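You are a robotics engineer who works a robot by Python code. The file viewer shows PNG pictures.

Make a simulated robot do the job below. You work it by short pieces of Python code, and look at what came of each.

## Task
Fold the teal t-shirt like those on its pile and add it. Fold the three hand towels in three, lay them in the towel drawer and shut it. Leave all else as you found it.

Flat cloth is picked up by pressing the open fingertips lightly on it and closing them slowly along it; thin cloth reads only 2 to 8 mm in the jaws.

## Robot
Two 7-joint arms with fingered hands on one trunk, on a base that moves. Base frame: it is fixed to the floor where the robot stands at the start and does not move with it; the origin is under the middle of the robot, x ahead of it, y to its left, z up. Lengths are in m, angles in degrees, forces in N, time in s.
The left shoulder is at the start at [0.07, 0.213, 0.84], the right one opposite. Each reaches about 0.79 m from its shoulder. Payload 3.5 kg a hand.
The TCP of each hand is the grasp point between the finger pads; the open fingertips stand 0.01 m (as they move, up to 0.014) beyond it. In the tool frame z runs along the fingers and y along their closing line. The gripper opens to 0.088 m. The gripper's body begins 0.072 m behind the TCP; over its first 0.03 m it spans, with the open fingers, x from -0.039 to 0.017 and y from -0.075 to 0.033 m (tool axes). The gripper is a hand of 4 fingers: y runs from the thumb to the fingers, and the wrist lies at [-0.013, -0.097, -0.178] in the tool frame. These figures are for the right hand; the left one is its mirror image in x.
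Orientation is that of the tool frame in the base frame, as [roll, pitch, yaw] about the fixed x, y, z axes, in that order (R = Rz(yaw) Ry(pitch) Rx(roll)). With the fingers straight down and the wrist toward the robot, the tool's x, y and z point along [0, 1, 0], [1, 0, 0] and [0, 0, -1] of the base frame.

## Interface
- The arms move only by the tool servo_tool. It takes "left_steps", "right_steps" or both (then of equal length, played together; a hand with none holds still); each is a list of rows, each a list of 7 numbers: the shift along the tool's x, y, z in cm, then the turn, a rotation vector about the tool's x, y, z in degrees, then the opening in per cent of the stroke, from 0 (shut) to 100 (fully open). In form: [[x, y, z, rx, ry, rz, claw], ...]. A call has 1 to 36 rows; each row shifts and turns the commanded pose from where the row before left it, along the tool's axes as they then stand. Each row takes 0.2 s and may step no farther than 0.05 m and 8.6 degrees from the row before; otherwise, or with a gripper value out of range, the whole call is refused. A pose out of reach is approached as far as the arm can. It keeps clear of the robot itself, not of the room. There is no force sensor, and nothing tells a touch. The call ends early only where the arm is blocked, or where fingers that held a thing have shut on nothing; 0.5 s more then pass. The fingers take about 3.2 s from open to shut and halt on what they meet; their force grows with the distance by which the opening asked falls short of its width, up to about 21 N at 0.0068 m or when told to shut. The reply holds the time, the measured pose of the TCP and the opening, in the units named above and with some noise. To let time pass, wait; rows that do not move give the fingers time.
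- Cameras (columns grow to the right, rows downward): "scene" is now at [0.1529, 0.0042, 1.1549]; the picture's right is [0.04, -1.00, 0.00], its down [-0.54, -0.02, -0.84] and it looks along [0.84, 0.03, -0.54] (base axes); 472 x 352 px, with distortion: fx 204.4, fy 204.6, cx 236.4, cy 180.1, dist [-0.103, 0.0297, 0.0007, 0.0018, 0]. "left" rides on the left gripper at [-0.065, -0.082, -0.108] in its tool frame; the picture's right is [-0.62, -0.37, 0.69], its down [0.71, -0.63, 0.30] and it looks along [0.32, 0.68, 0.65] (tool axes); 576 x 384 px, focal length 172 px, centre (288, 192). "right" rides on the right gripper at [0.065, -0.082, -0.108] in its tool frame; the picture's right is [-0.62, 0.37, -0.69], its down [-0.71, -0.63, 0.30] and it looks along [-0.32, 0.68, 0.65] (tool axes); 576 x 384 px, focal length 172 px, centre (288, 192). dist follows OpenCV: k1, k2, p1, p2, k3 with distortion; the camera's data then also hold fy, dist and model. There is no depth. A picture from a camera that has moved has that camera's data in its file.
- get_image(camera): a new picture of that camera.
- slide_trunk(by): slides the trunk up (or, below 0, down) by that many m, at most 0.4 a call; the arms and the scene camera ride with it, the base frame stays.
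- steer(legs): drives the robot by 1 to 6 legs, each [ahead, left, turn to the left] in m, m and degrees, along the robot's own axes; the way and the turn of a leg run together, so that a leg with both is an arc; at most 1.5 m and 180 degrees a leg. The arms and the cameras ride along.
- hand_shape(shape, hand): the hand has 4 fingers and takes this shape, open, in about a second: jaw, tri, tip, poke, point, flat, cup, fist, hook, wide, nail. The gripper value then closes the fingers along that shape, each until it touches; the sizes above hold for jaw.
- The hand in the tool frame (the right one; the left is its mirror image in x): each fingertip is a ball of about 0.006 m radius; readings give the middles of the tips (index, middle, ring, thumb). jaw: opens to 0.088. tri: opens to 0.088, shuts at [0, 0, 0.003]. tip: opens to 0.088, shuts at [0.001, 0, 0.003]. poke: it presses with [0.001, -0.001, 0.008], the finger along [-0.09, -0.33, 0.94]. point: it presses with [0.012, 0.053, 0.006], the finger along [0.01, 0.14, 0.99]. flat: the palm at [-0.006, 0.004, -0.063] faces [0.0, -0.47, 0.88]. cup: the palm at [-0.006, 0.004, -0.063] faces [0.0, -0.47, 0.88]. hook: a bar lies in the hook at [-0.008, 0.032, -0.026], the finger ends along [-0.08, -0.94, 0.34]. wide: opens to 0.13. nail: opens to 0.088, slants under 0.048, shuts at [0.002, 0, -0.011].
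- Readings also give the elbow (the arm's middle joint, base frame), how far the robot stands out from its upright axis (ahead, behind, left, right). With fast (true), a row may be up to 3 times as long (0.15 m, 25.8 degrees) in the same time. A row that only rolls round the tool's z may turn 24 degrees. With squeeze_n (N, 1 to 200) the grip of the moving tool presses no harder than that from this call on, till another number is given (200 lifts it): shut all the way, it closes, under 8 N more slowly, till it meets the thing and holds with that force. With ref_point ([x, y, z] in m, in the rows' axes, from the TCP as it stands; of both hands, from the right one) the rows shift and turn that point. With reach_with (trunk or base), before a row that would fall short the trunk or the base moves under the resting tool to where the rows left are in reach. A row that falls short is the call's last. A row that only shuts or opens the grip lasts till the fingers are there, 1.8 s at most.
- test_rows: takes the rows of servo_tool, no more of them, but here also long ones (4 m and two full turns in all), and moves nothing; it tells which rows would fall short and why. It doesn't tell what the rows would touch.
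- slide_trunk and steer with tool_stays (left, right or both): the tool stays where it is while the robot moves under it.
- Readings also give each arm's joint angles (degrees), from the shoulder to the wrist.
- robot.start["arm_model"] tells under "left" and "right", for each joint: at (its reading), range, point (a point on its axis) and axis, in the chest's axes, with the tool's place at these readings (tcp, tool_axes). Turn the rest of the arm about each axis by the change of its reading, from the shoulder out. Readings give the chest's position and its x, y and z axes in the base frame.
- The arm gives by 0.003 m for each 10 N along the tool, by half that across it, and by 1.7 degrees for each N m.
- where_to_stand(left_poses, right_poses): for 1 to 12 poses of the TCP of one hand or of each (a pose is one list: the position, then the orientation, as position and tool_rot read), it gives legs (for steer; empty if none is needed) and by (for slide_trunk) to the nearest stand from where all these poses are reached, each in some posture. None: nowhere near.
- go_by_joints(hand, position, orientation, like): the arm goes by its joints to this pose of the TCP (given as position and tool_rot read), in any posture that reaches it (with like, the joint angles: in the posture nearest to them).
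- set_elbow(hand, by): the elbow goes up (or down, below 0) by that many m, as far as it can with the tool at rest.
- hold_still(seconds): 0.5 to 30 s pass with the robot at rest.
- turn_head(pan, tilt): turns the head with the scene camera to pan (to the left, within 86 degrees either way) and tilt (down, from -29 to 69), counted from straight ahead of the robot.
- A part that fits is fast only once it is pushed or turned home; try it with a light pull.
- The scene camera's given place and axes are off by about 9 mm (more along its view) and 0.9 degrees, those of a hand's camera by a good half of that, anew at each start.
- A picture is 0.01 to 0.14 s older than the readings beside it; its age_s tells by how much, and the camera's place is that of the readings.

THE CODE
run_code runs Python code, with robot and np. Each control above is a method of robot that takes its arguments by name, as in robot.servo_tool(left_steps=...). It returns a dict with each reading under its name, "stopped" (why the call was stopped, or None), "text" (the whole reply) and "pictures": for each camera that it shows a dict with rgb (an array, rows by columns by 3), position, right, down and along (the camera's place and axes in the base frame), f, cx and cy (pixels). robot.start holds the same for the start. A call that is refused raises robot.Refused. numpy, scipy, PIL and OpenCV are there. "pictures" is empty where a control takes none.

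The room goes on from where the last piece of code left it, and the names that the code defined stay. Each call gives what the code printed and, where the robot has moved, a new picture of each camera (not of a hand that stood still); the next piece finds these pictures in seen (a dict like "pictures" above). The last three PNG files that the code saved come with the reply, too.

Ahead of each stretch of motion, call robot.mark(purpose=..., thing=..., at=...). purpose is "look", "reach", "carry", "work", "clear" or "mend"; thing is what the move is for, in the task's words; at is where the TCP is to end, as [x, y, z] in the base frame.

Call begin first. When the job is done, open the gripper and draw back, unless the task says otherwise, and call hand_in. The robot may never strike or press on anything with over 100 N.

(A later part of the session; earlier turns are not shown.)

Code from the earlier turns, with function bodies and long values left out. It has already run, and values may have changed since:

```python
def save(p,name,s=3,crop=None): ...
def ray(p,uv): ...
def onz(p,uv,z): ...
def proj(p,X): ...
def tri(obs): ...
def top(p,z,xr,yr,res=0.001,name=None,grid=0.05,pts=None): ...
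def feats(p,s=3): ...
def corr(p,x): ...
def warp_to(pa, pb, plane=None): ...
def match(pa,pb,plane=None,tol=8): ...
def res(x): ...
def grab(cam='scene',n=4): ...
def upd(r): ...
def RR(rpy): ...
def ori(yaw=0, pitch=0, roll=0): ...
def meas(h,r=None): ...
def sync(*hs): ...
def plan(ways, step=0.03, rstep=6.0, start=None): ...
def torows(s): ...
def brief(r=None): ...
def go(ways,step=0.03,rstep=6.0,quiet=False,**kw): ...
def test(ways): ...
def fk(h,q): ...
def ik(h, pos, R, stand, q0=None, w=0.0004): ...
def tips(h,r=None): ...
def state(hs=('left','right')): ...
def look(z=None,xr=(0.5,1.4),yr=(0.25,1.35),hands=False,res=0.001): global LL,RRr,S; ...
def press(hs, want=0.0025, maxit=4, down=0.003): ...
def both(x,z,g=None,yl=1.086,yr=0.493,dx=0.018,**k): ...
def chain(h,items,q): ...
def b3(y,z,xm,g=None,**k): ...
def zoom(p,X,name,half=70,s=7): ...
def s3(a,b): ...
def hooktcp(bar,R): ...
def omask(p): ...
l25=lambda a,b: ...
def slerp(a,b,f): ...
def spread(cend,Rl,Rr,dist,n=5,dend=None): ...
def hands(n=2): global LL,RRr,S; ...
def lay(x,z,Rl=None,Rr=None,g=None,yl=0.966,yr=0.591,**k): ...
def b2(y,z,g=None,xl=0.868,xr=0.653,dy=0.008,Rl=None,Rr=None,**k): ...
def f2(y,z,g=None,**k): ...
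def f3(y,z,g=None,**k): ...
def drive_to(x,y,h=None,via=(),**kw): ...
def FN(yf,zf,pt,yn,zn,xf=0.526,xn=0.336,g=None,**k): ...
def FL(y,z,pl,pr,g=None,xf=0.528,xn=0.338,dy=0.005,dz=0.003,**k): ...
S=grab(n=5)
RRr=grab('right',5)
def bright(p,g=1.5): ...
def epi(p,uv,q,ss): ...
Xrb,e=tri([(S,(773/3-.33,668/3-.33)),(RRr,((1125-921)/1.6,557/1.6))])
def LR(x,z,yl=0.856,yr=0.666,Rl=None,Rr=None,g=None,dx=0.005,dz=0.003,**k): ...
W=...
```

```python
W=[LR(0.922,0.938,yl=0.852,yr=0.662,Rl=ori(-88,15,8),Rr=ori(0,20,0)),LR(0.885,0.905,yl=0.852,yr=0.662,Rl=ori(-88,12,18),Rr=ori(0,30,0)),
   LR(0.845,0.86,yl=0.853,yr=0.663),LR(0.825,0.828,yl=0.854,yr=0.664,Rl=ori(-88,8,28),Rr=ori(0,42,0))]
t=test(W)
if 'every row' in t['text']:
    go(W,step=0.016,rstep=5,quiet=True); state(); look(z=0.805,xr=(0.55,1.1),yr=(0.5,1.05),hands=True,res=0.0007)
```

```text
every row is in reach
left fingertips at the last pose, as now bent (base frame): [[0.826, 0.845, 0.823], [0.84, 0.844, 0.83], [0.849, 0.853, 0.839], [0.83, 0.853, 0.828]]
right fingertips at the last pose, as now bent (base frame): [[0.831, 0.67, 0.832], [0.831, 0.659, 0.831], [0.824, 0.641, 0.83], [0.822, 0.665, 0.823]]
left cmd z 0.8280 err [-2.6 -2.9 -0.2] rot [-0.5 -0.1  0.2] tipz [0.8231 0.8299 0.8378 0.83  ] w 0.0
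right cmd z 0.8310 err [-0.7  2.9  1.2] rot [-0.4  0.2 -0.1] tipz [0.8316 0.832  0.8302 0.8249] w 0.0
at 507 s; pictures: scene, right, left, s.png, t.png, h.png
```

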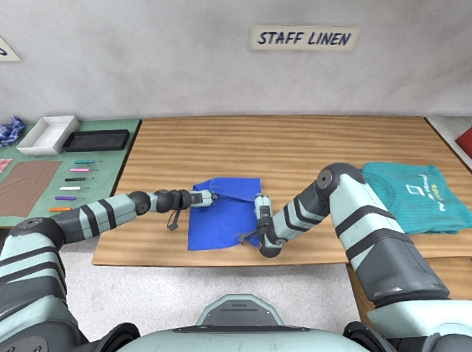

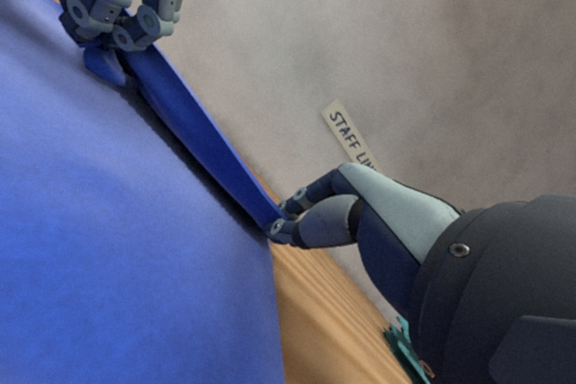

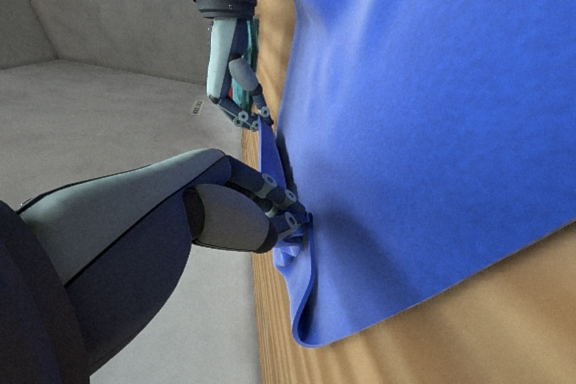

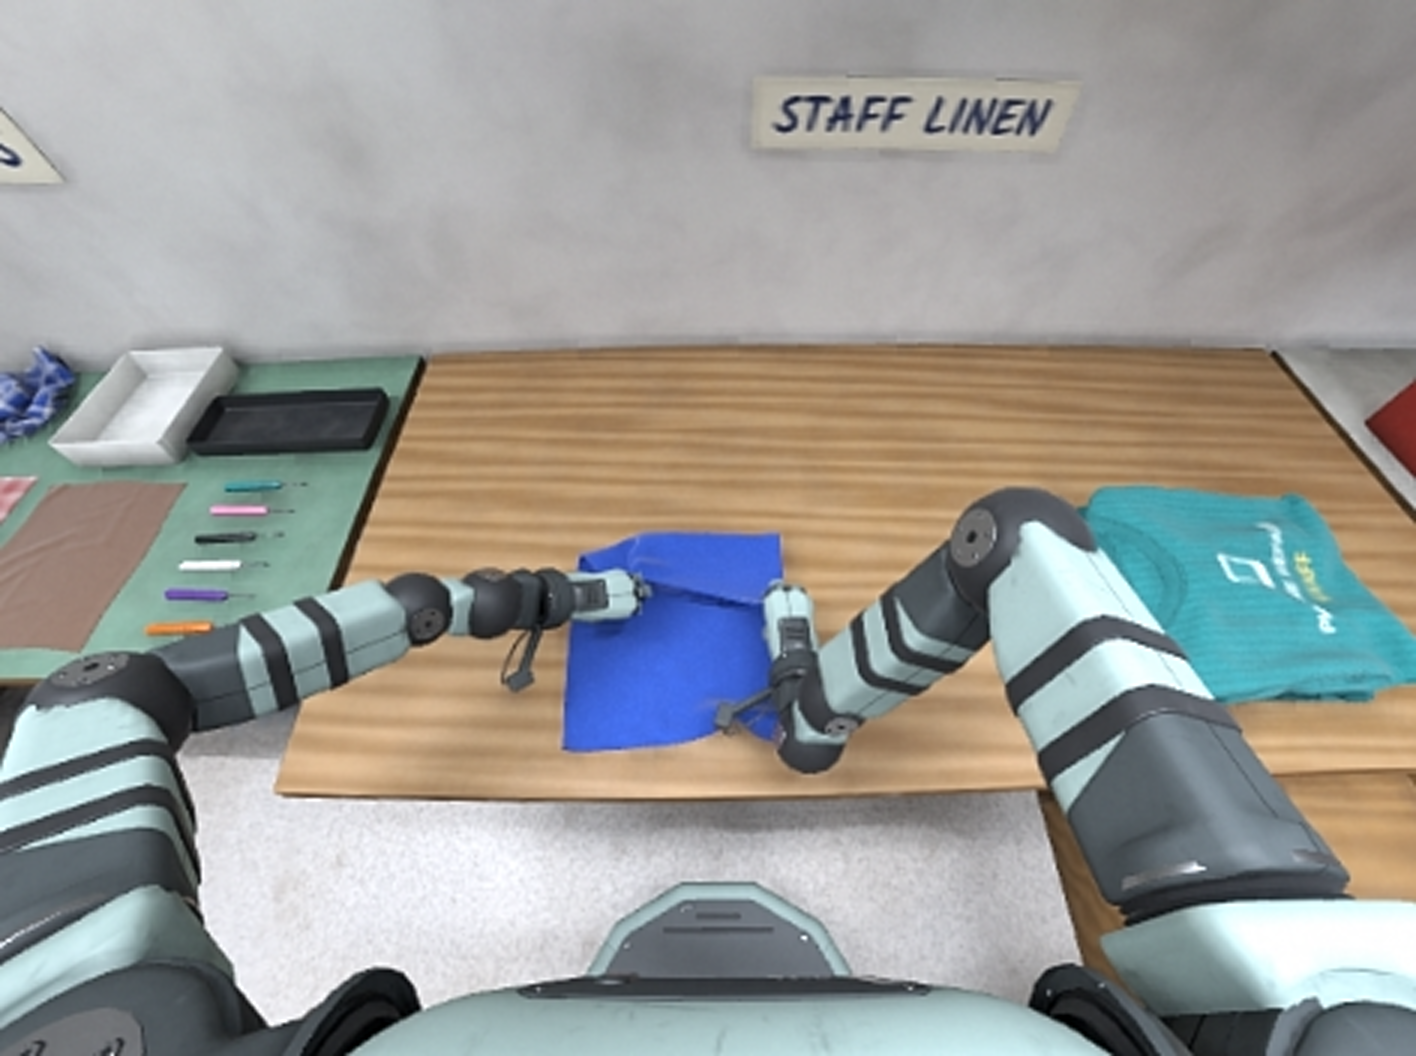

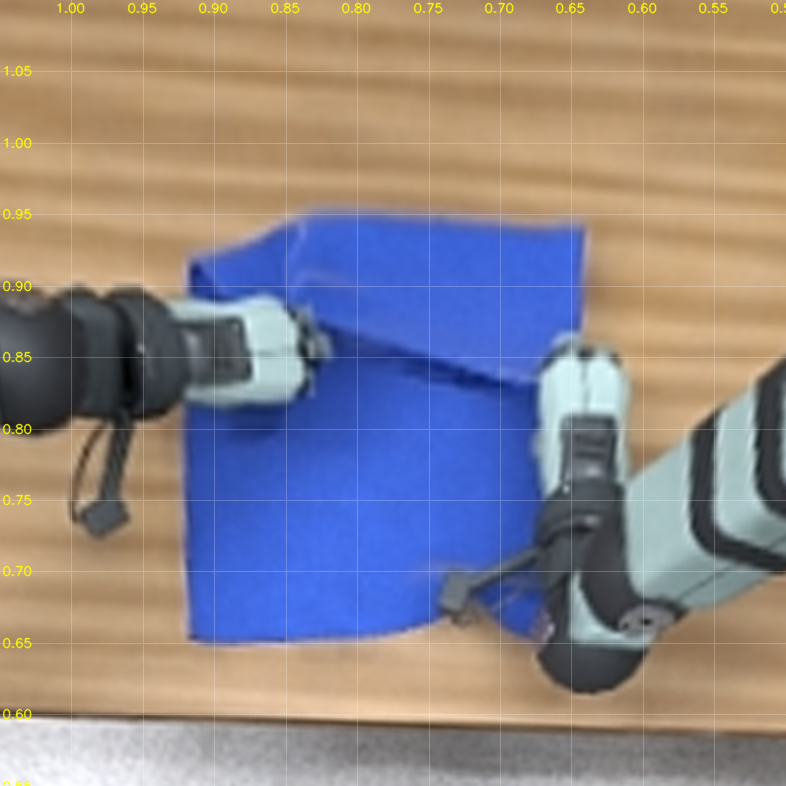

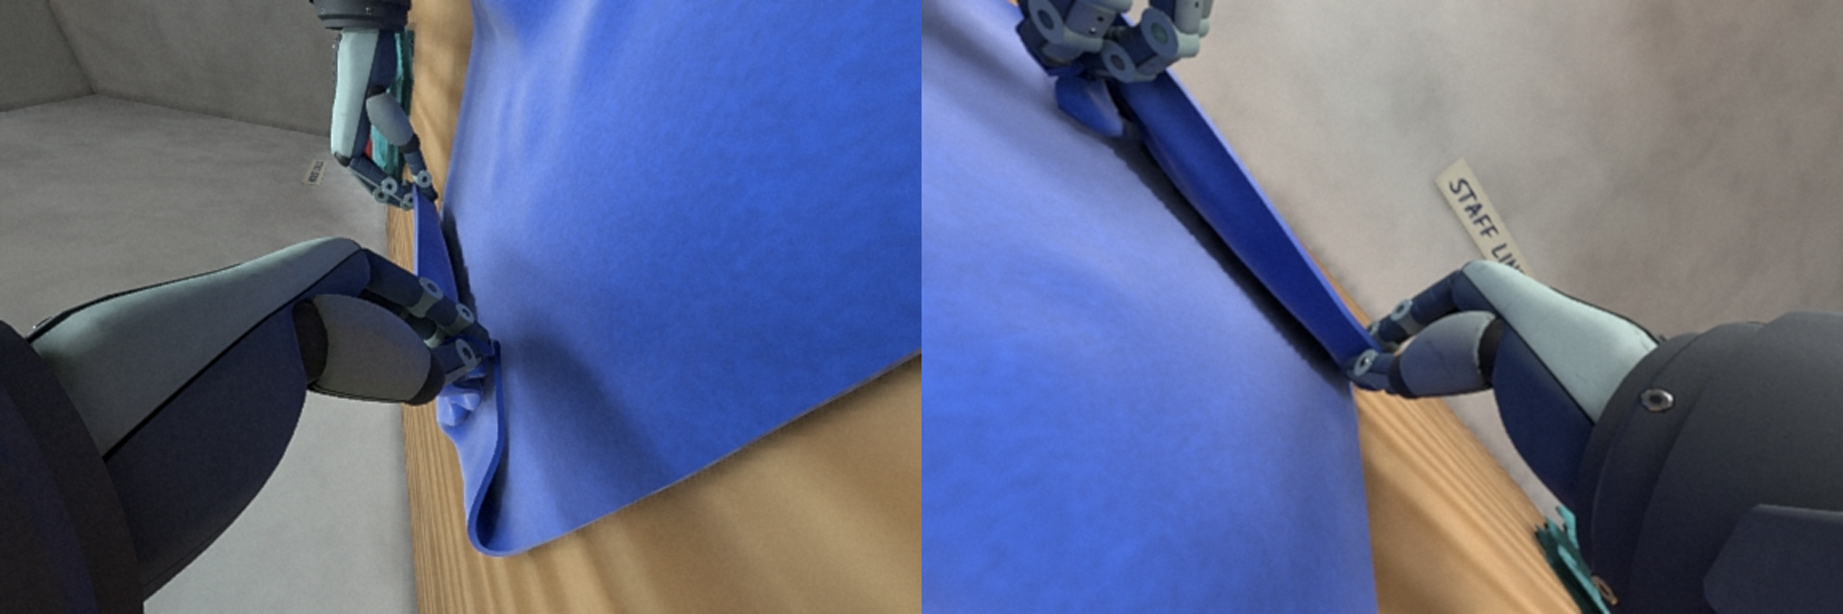

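```python
go([dict(left=([0.83,0.856,0.824],None,35),right=([0.823,0.664,0.833],None,32),n=4),
    dict(left=([0.822,0.885,0.818],ori(-88,3,18),45),right=([0.795,0.662,0.85],),step=0.01)],quiet=True); state()
look(z=0.805,xr=(0.55,1.1),yr=(0.5,1.05),hands=True,res=0.0007)
```

```text
left cmd z 0.8180 err [-1.8 -2.6 -0.7] rot [-0.1  0.1 -0.1] tipz [0.8136 0.8178 0.826  0.8127] w 0.037
right cmd z 0.8500 err [-0.2 -0.3  0.5] rot [-0.2  0.1 -0.1] tipz [0.8612 0.8617 0.8635 0.8349] w 0.0302
at 510 s; pictures: scene, right, left, s.png, t.png, h.png
```

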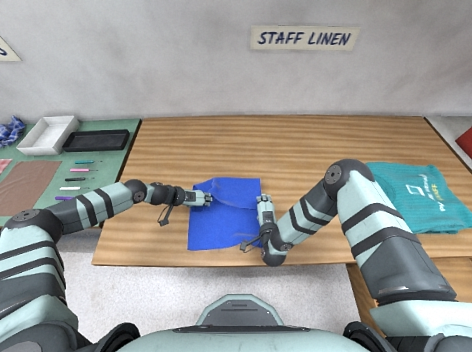

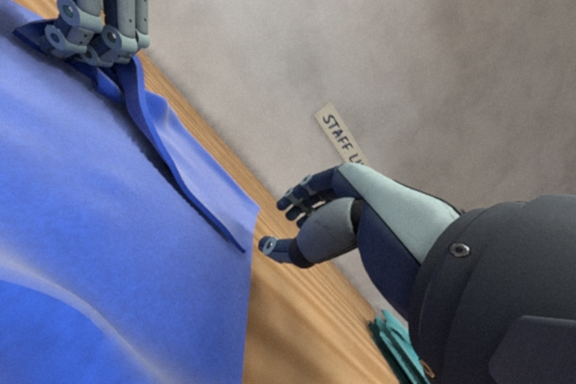

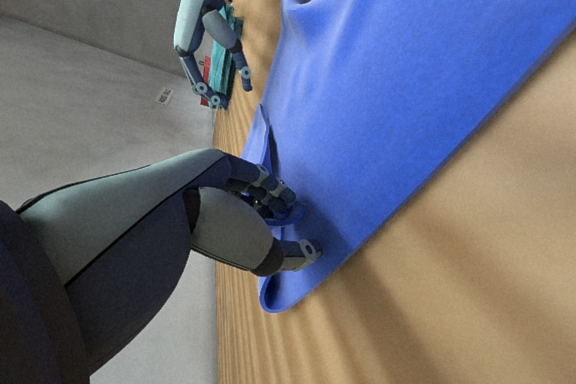

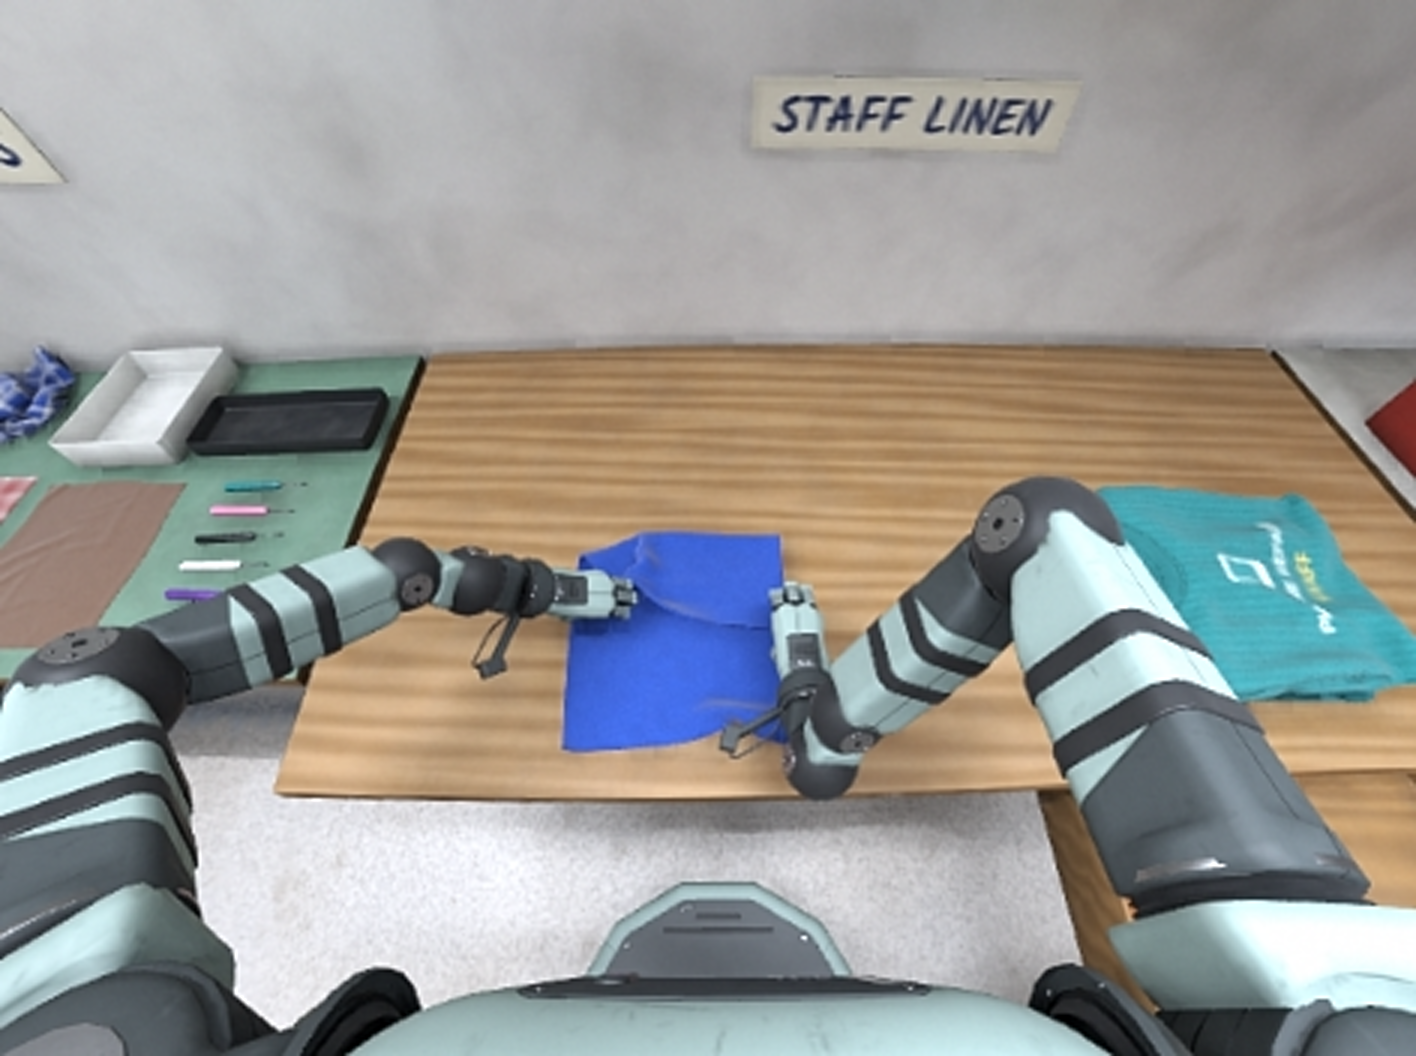

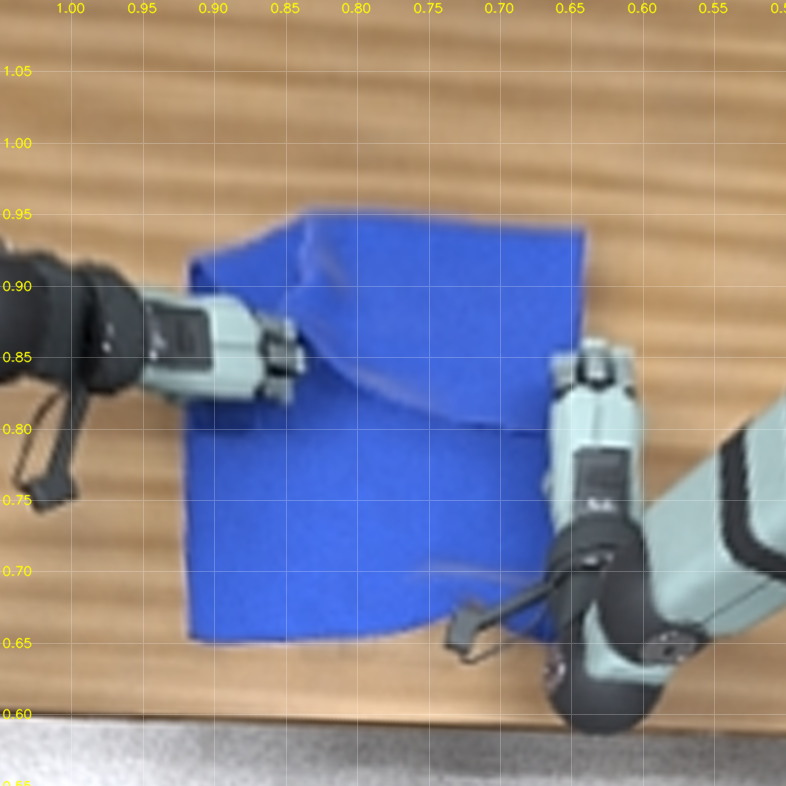

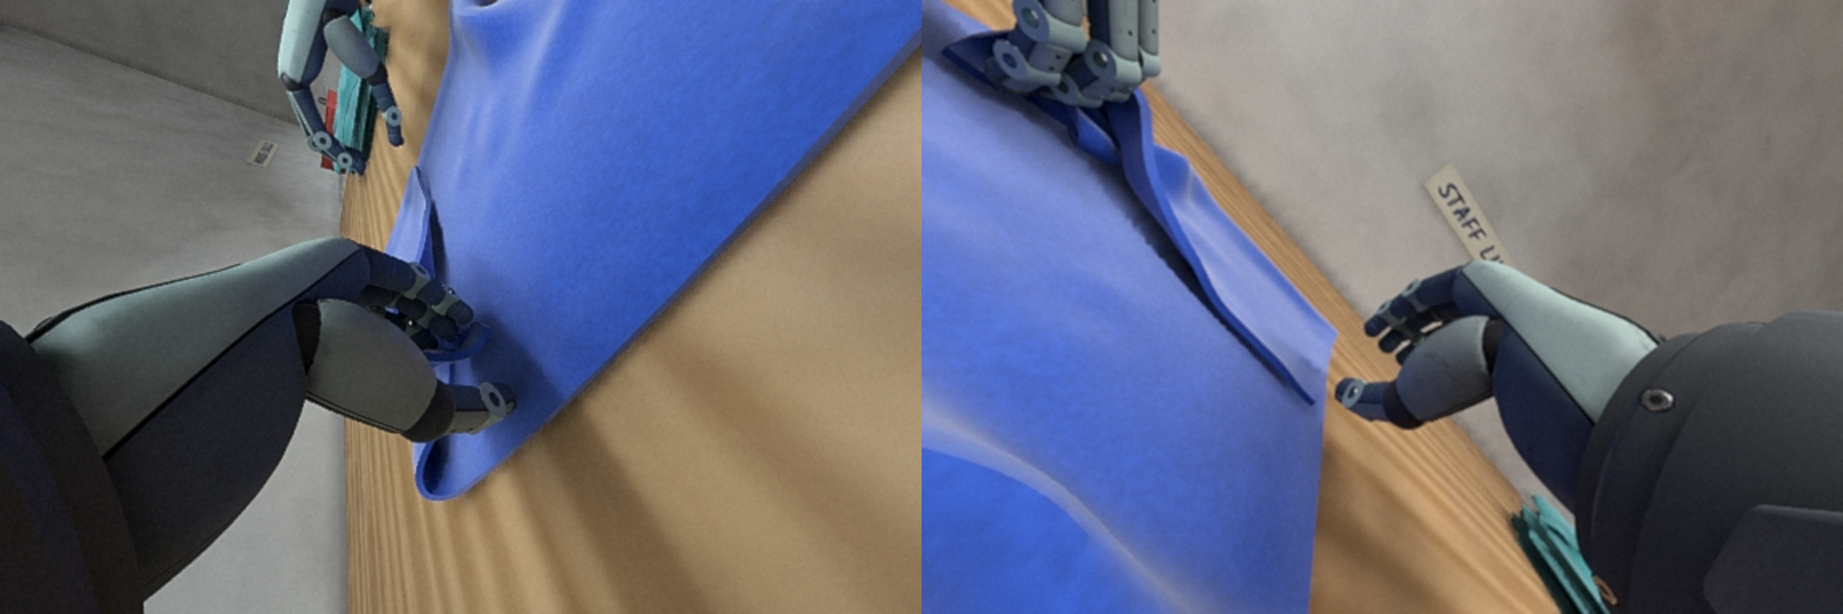

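```python
go([dict(left=([0.805,0.925,0.817],),right=([0.76,0.655,0.88],ori(0,20,0),50),step=0.01),dict(left=([0.795,0.955,0.82],),step=0.01),
    dict(left=([0.77,0.98,0.875],ori(-70,5,5)),step=0.02)],quiet=True); state()
look(z=0.805,xr=(0.55,1.1),yr=(0.5,1.05),hands=True,res=0.0007)
```

```text
left cmd z 0.8750 err [-2.5 -2.3 -0.3] rot [ 0.1 -0.2 -0.3] tipz [0.8727 0.8739 0.8787 0.8692] w 0.037
right cmd z 0.8800 err [-0.2 -0.5  0.3] rot [-0.2  0.4 -0.1] tipz [0.887  0.8874 0.8906 0.8683] w 0.0428
at 513 s; pictures: scene, right, left, s.png, t.png, h.png
```

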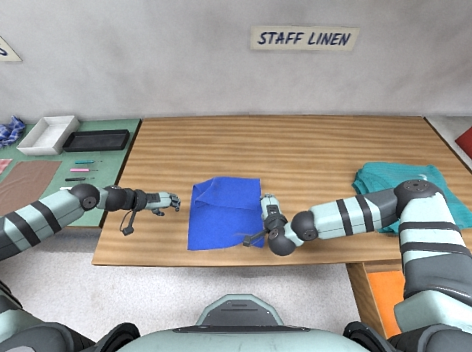

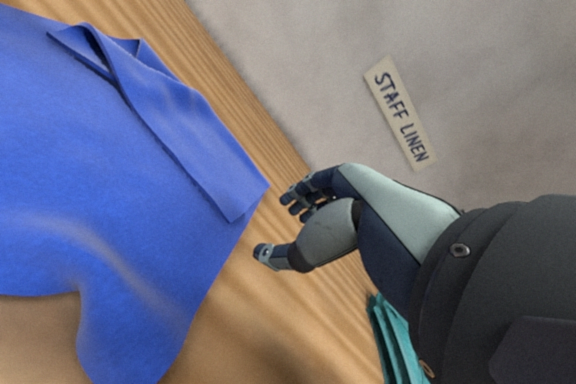

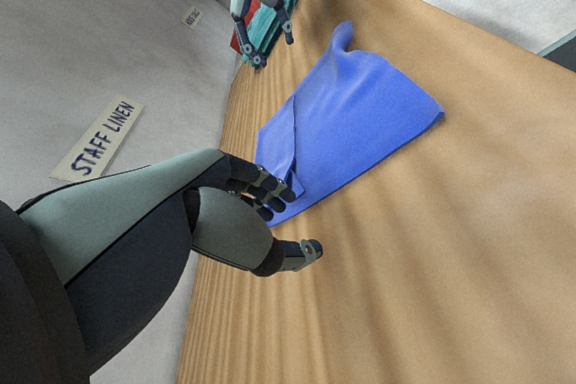

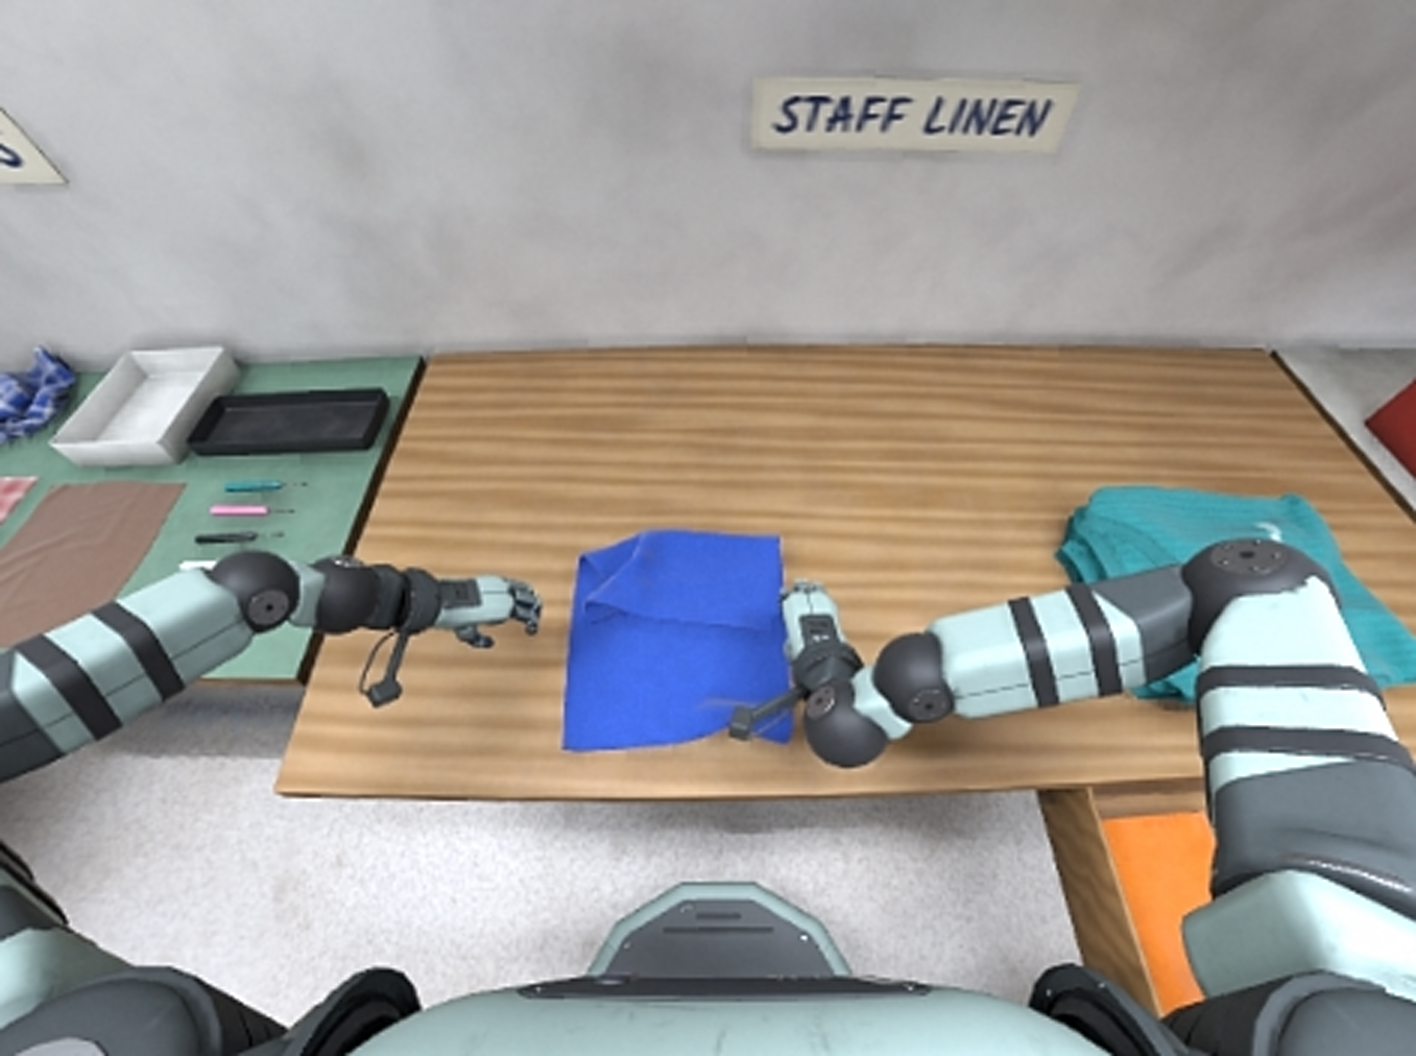

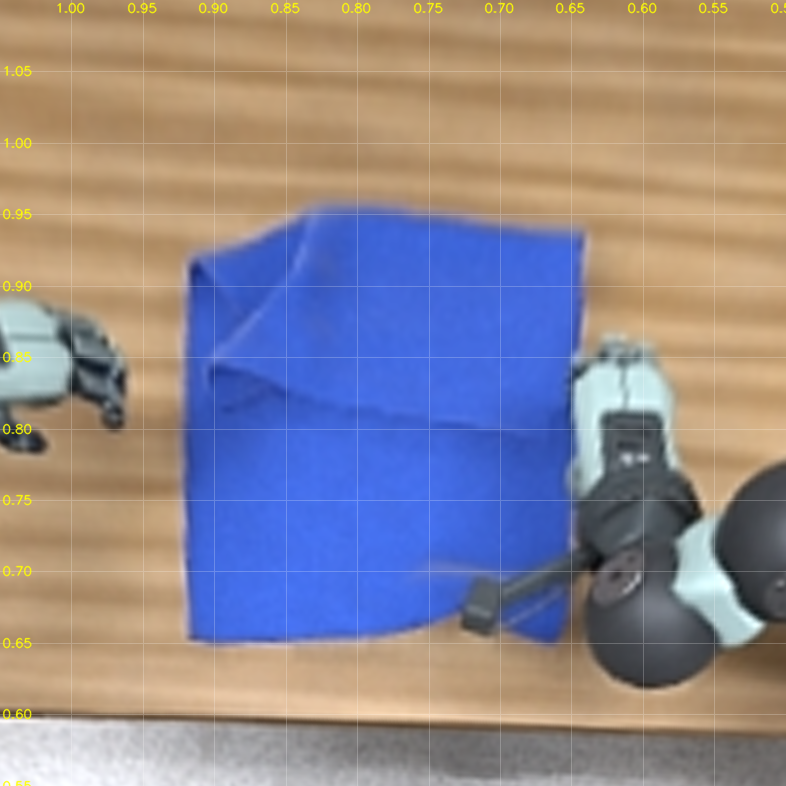

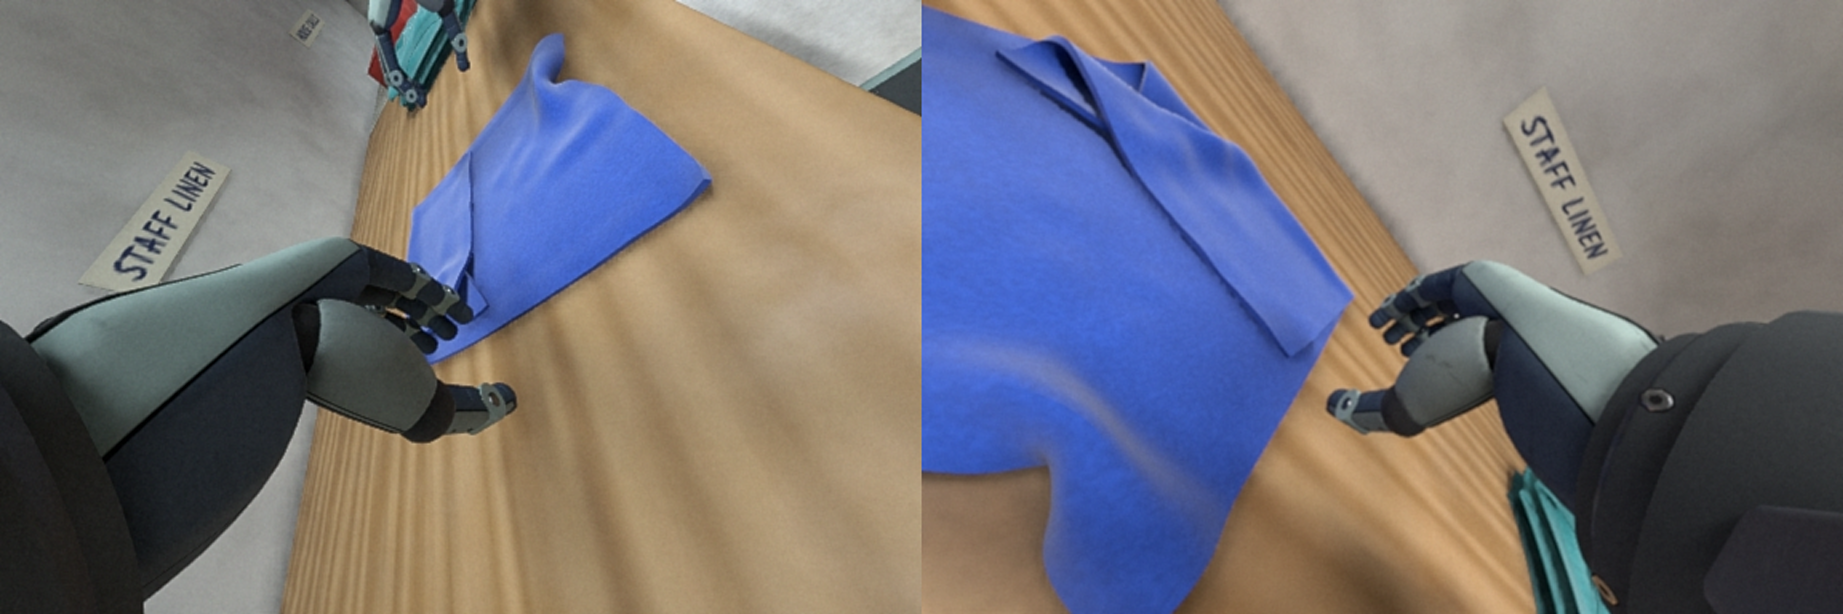

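```python
S=grab(n=6); RRr=grab('right',4); LL=grab('left',4)
m3=zoom(bright(S,1.2),[0.86,0.87,0.81],'c.png',half=25,s=20)
m1=zoom(bright(RRr,1.2),[0.84,0.86,0.81],'a.png',half=55,s=9)
m2=zoom(bright(LL,1.2),[0.83,0.88,0.81],'b.png',half=35,s=14)
```

```text
c.png origin 178 170 scale 20
a.png origin 61 18 scale 9
b.png origin 257 154 scale 14
at 513 s; pictures: c.png, a.png, b.png
```

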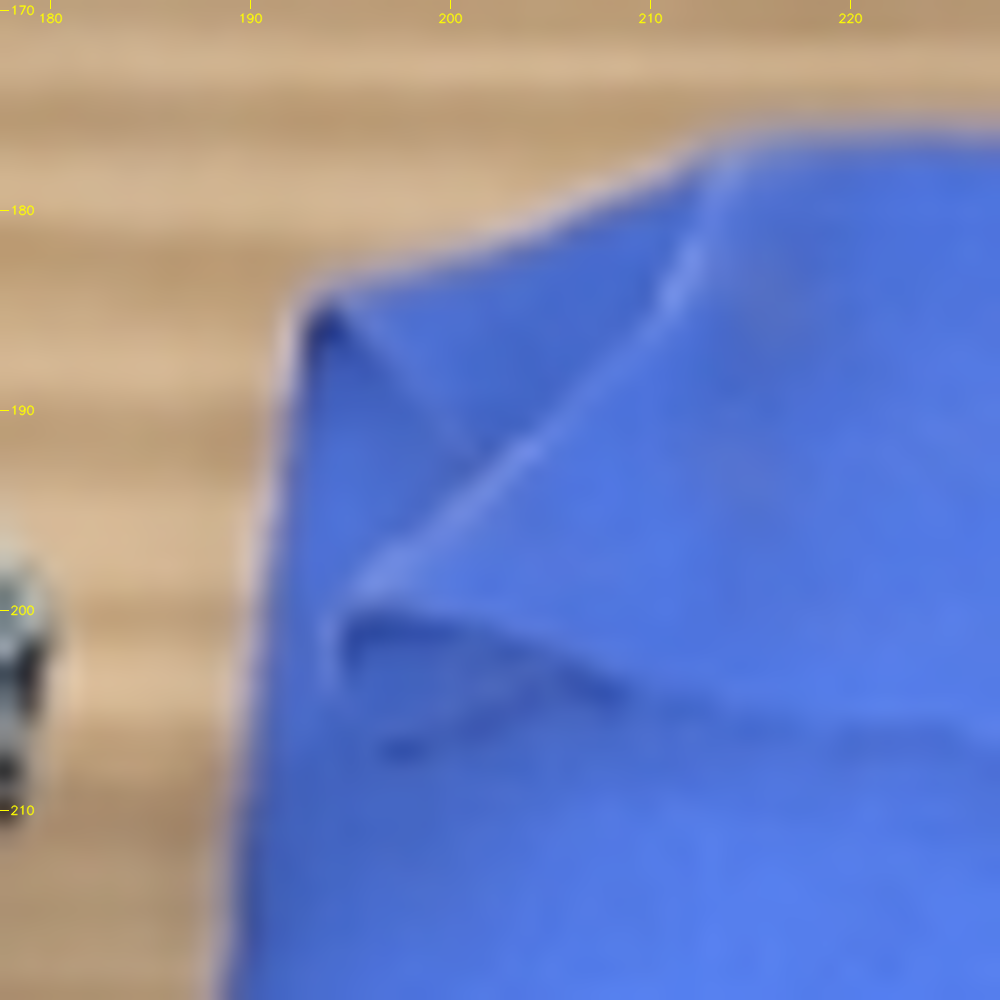

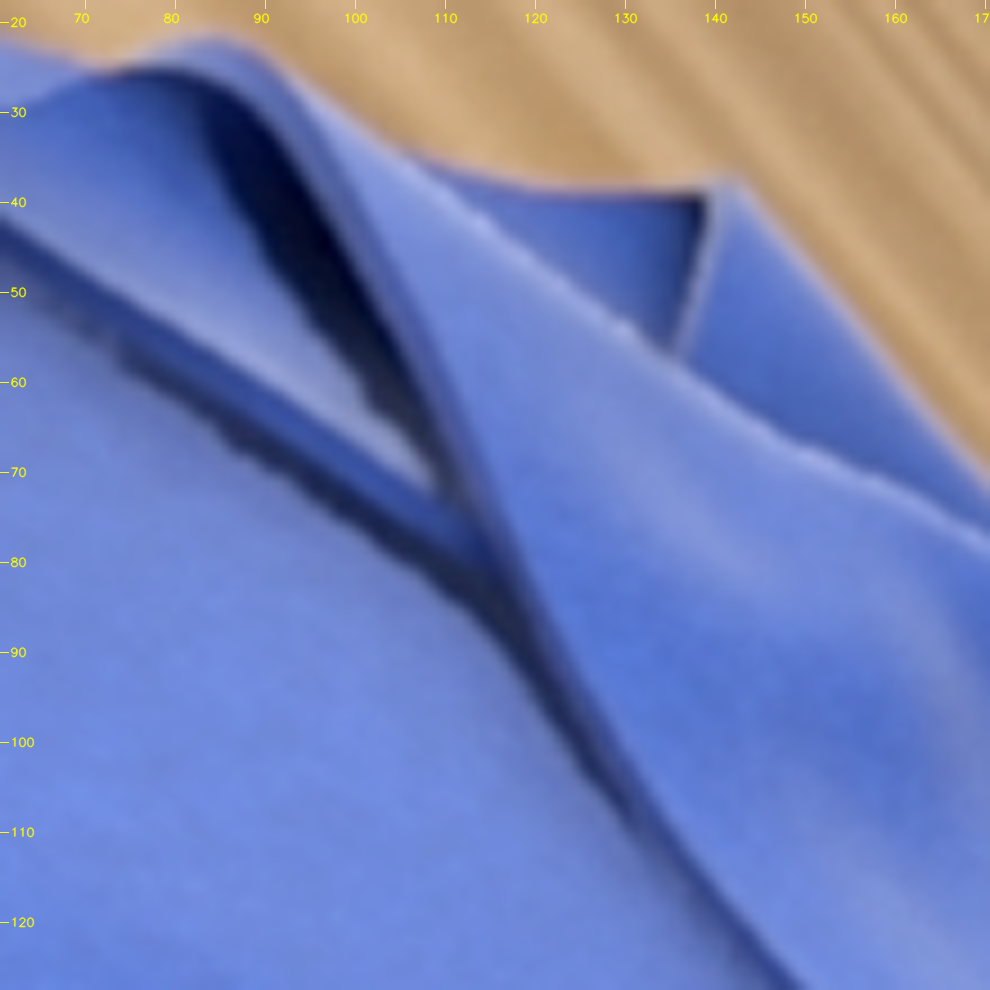

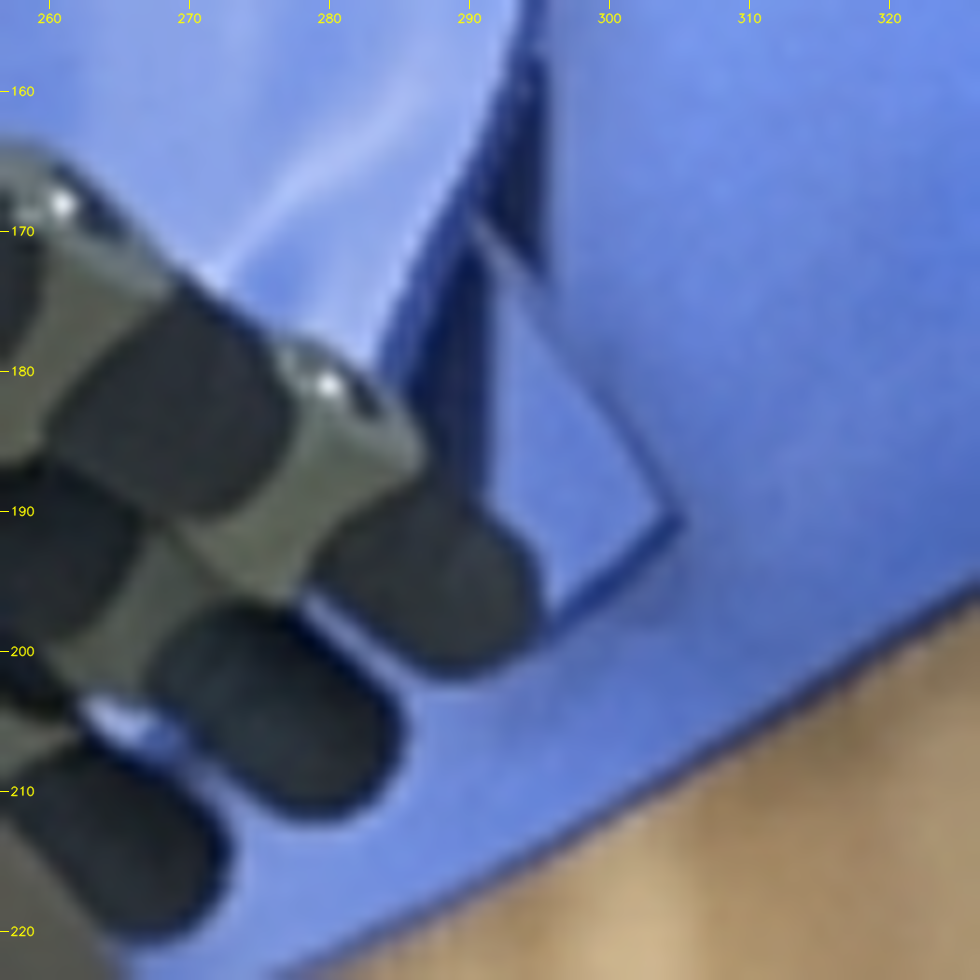

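```python
print(tri([(S,(195,199.5)),(RRr,(85,23))]),tri([(S,(197,207)),(LL,(305,190.5))]))
robot.mark(purpose='mend',thing='blue hand towel',at=[0.858,0.875,0.82])
Rc=ori(55,-6,0)
W=[dict(right=([0.845,0.86,0.865],Rc,48),left=([0.76,1.0,0.885],)),dict(right=([0.855,0.874,0.835],),step=0.015),dict(right=([0.855,0.874,0.821],),step=0.007)]
t=test(W)
if 'every row' in t['text']:
    go(W,quiet=True); state(); hands(3)
```

```text
(array([0.837 , 0.8978, 0.8257]), [0.0018, 0.0018]) (array([0.8112, 0.8924, 0.805 ]), [0.0025, 0.0025])
every row is in reach
left fingertips at the last pose, as now bent (base frame): [[0.763, 0.972, 0.882], [0.776, 0.976, 0.885], [0.789, 0.981, 0.889], [0.75, 1.022, 0.879]]
right fingertips at the last pose, as now bent (base frame): [[0.867, 0.899, 0.817], [0.878, 0.891, 0.817], [0.89, 0.883, 0.82], [0.839, 0.85, 0.823]]
left cmd z 0.8850 err [-0.5 -2.7 -0.7] rot [ 0.1 -0.2 -0.2] tipz [0.8823 0.8835 0.8883 0.8788] w 0.037
right cmd z 0.8210 err [ 0.2 -0.4  1.1] rot [-0.  -0.2 -0.1] tipz [0.816  0.8164 0.8199 0.8228] w 0.0431
at 518 s; pictures: scene, right, left, s.png, h.png
```

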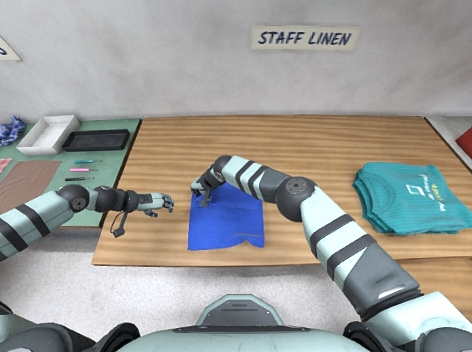

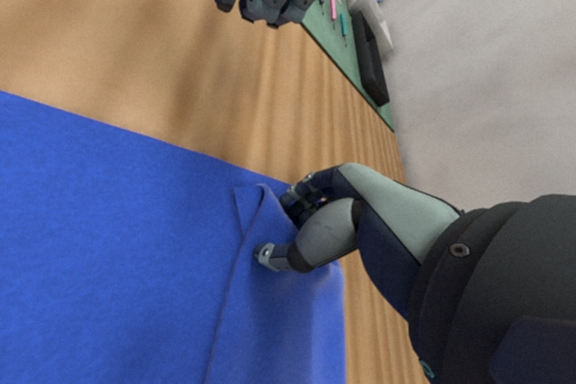

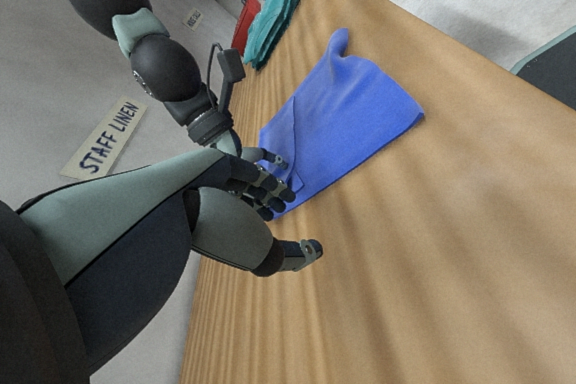

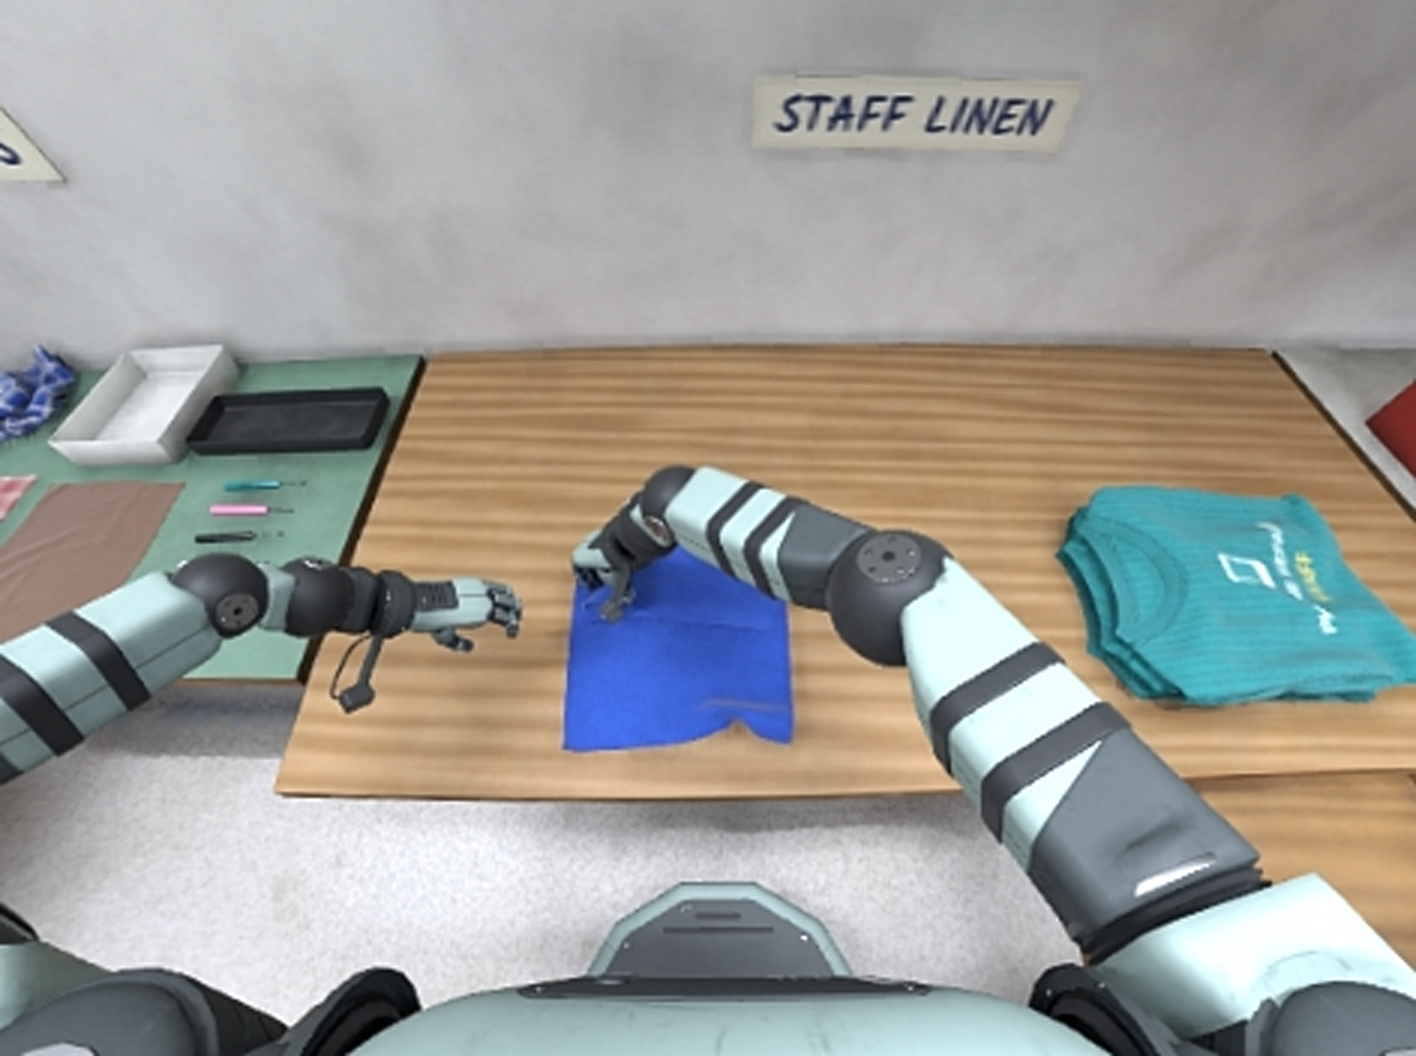

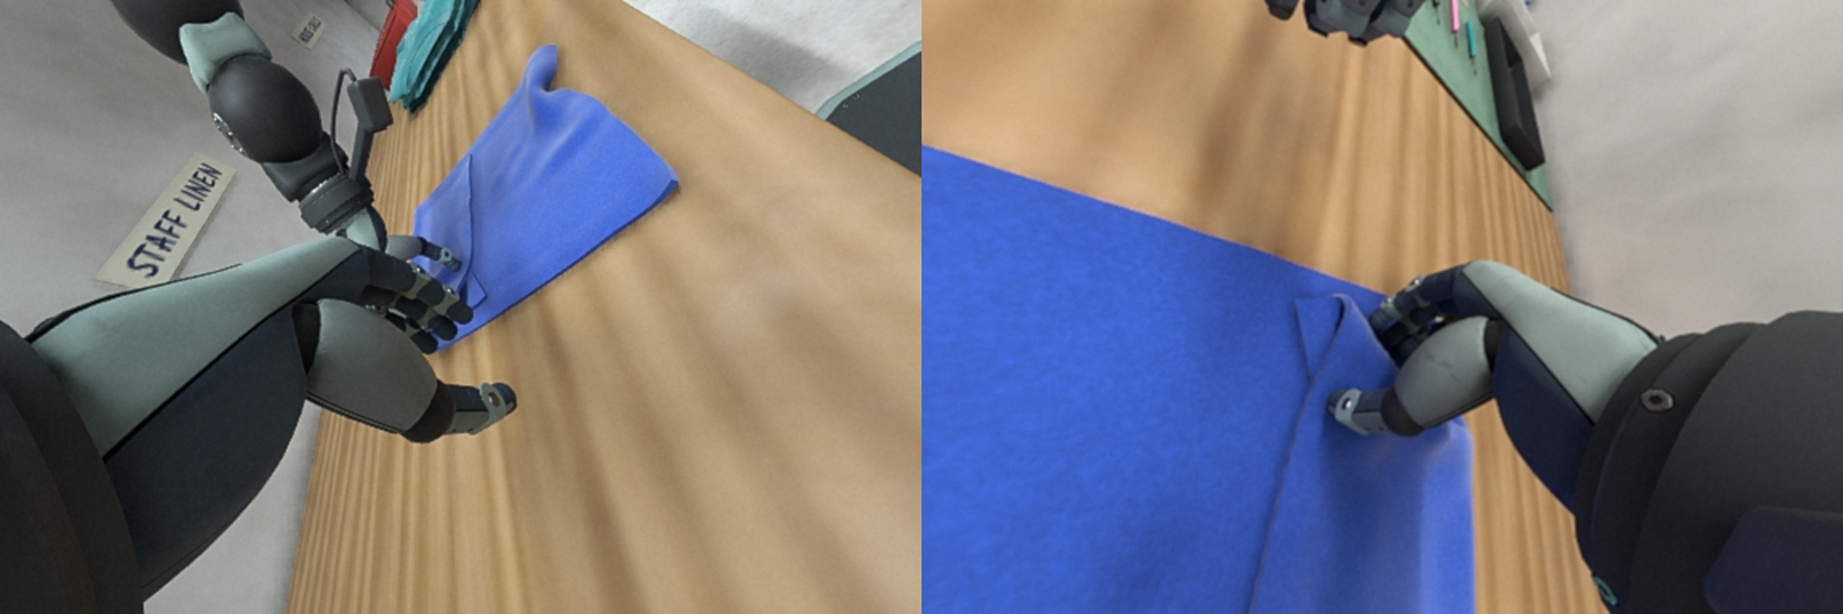

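```python
go([dict(right=([0.855,0.874,0.819],None,0),n=8),dict(right=(None,))],quiet=True); state(('right',))
go([dict(right=([0.857,0.872,0.845],),step=0.01),dict(right=([0.868,0.866,0.878],ori(55,20,0)),step=0.012)],quiet=True); state(('right',))
hands(3)
```

```text
right cmd z 0.8190 err [-0.2 -0.2  2.3] rot [-0.1 -0.2 -0.1] tipz [0.8171 0.818  0.8207 0.822 ] w 0.0087
right cmd z 0.8780 err [-0.4 -0.7  1.8] rot [ 0.1 -0.1 -0. ] tipz [0.8808 0.8799 0.88   0.8791] w 0.0053
at 523 s; pictures: scene, right, s.png, h.png
```

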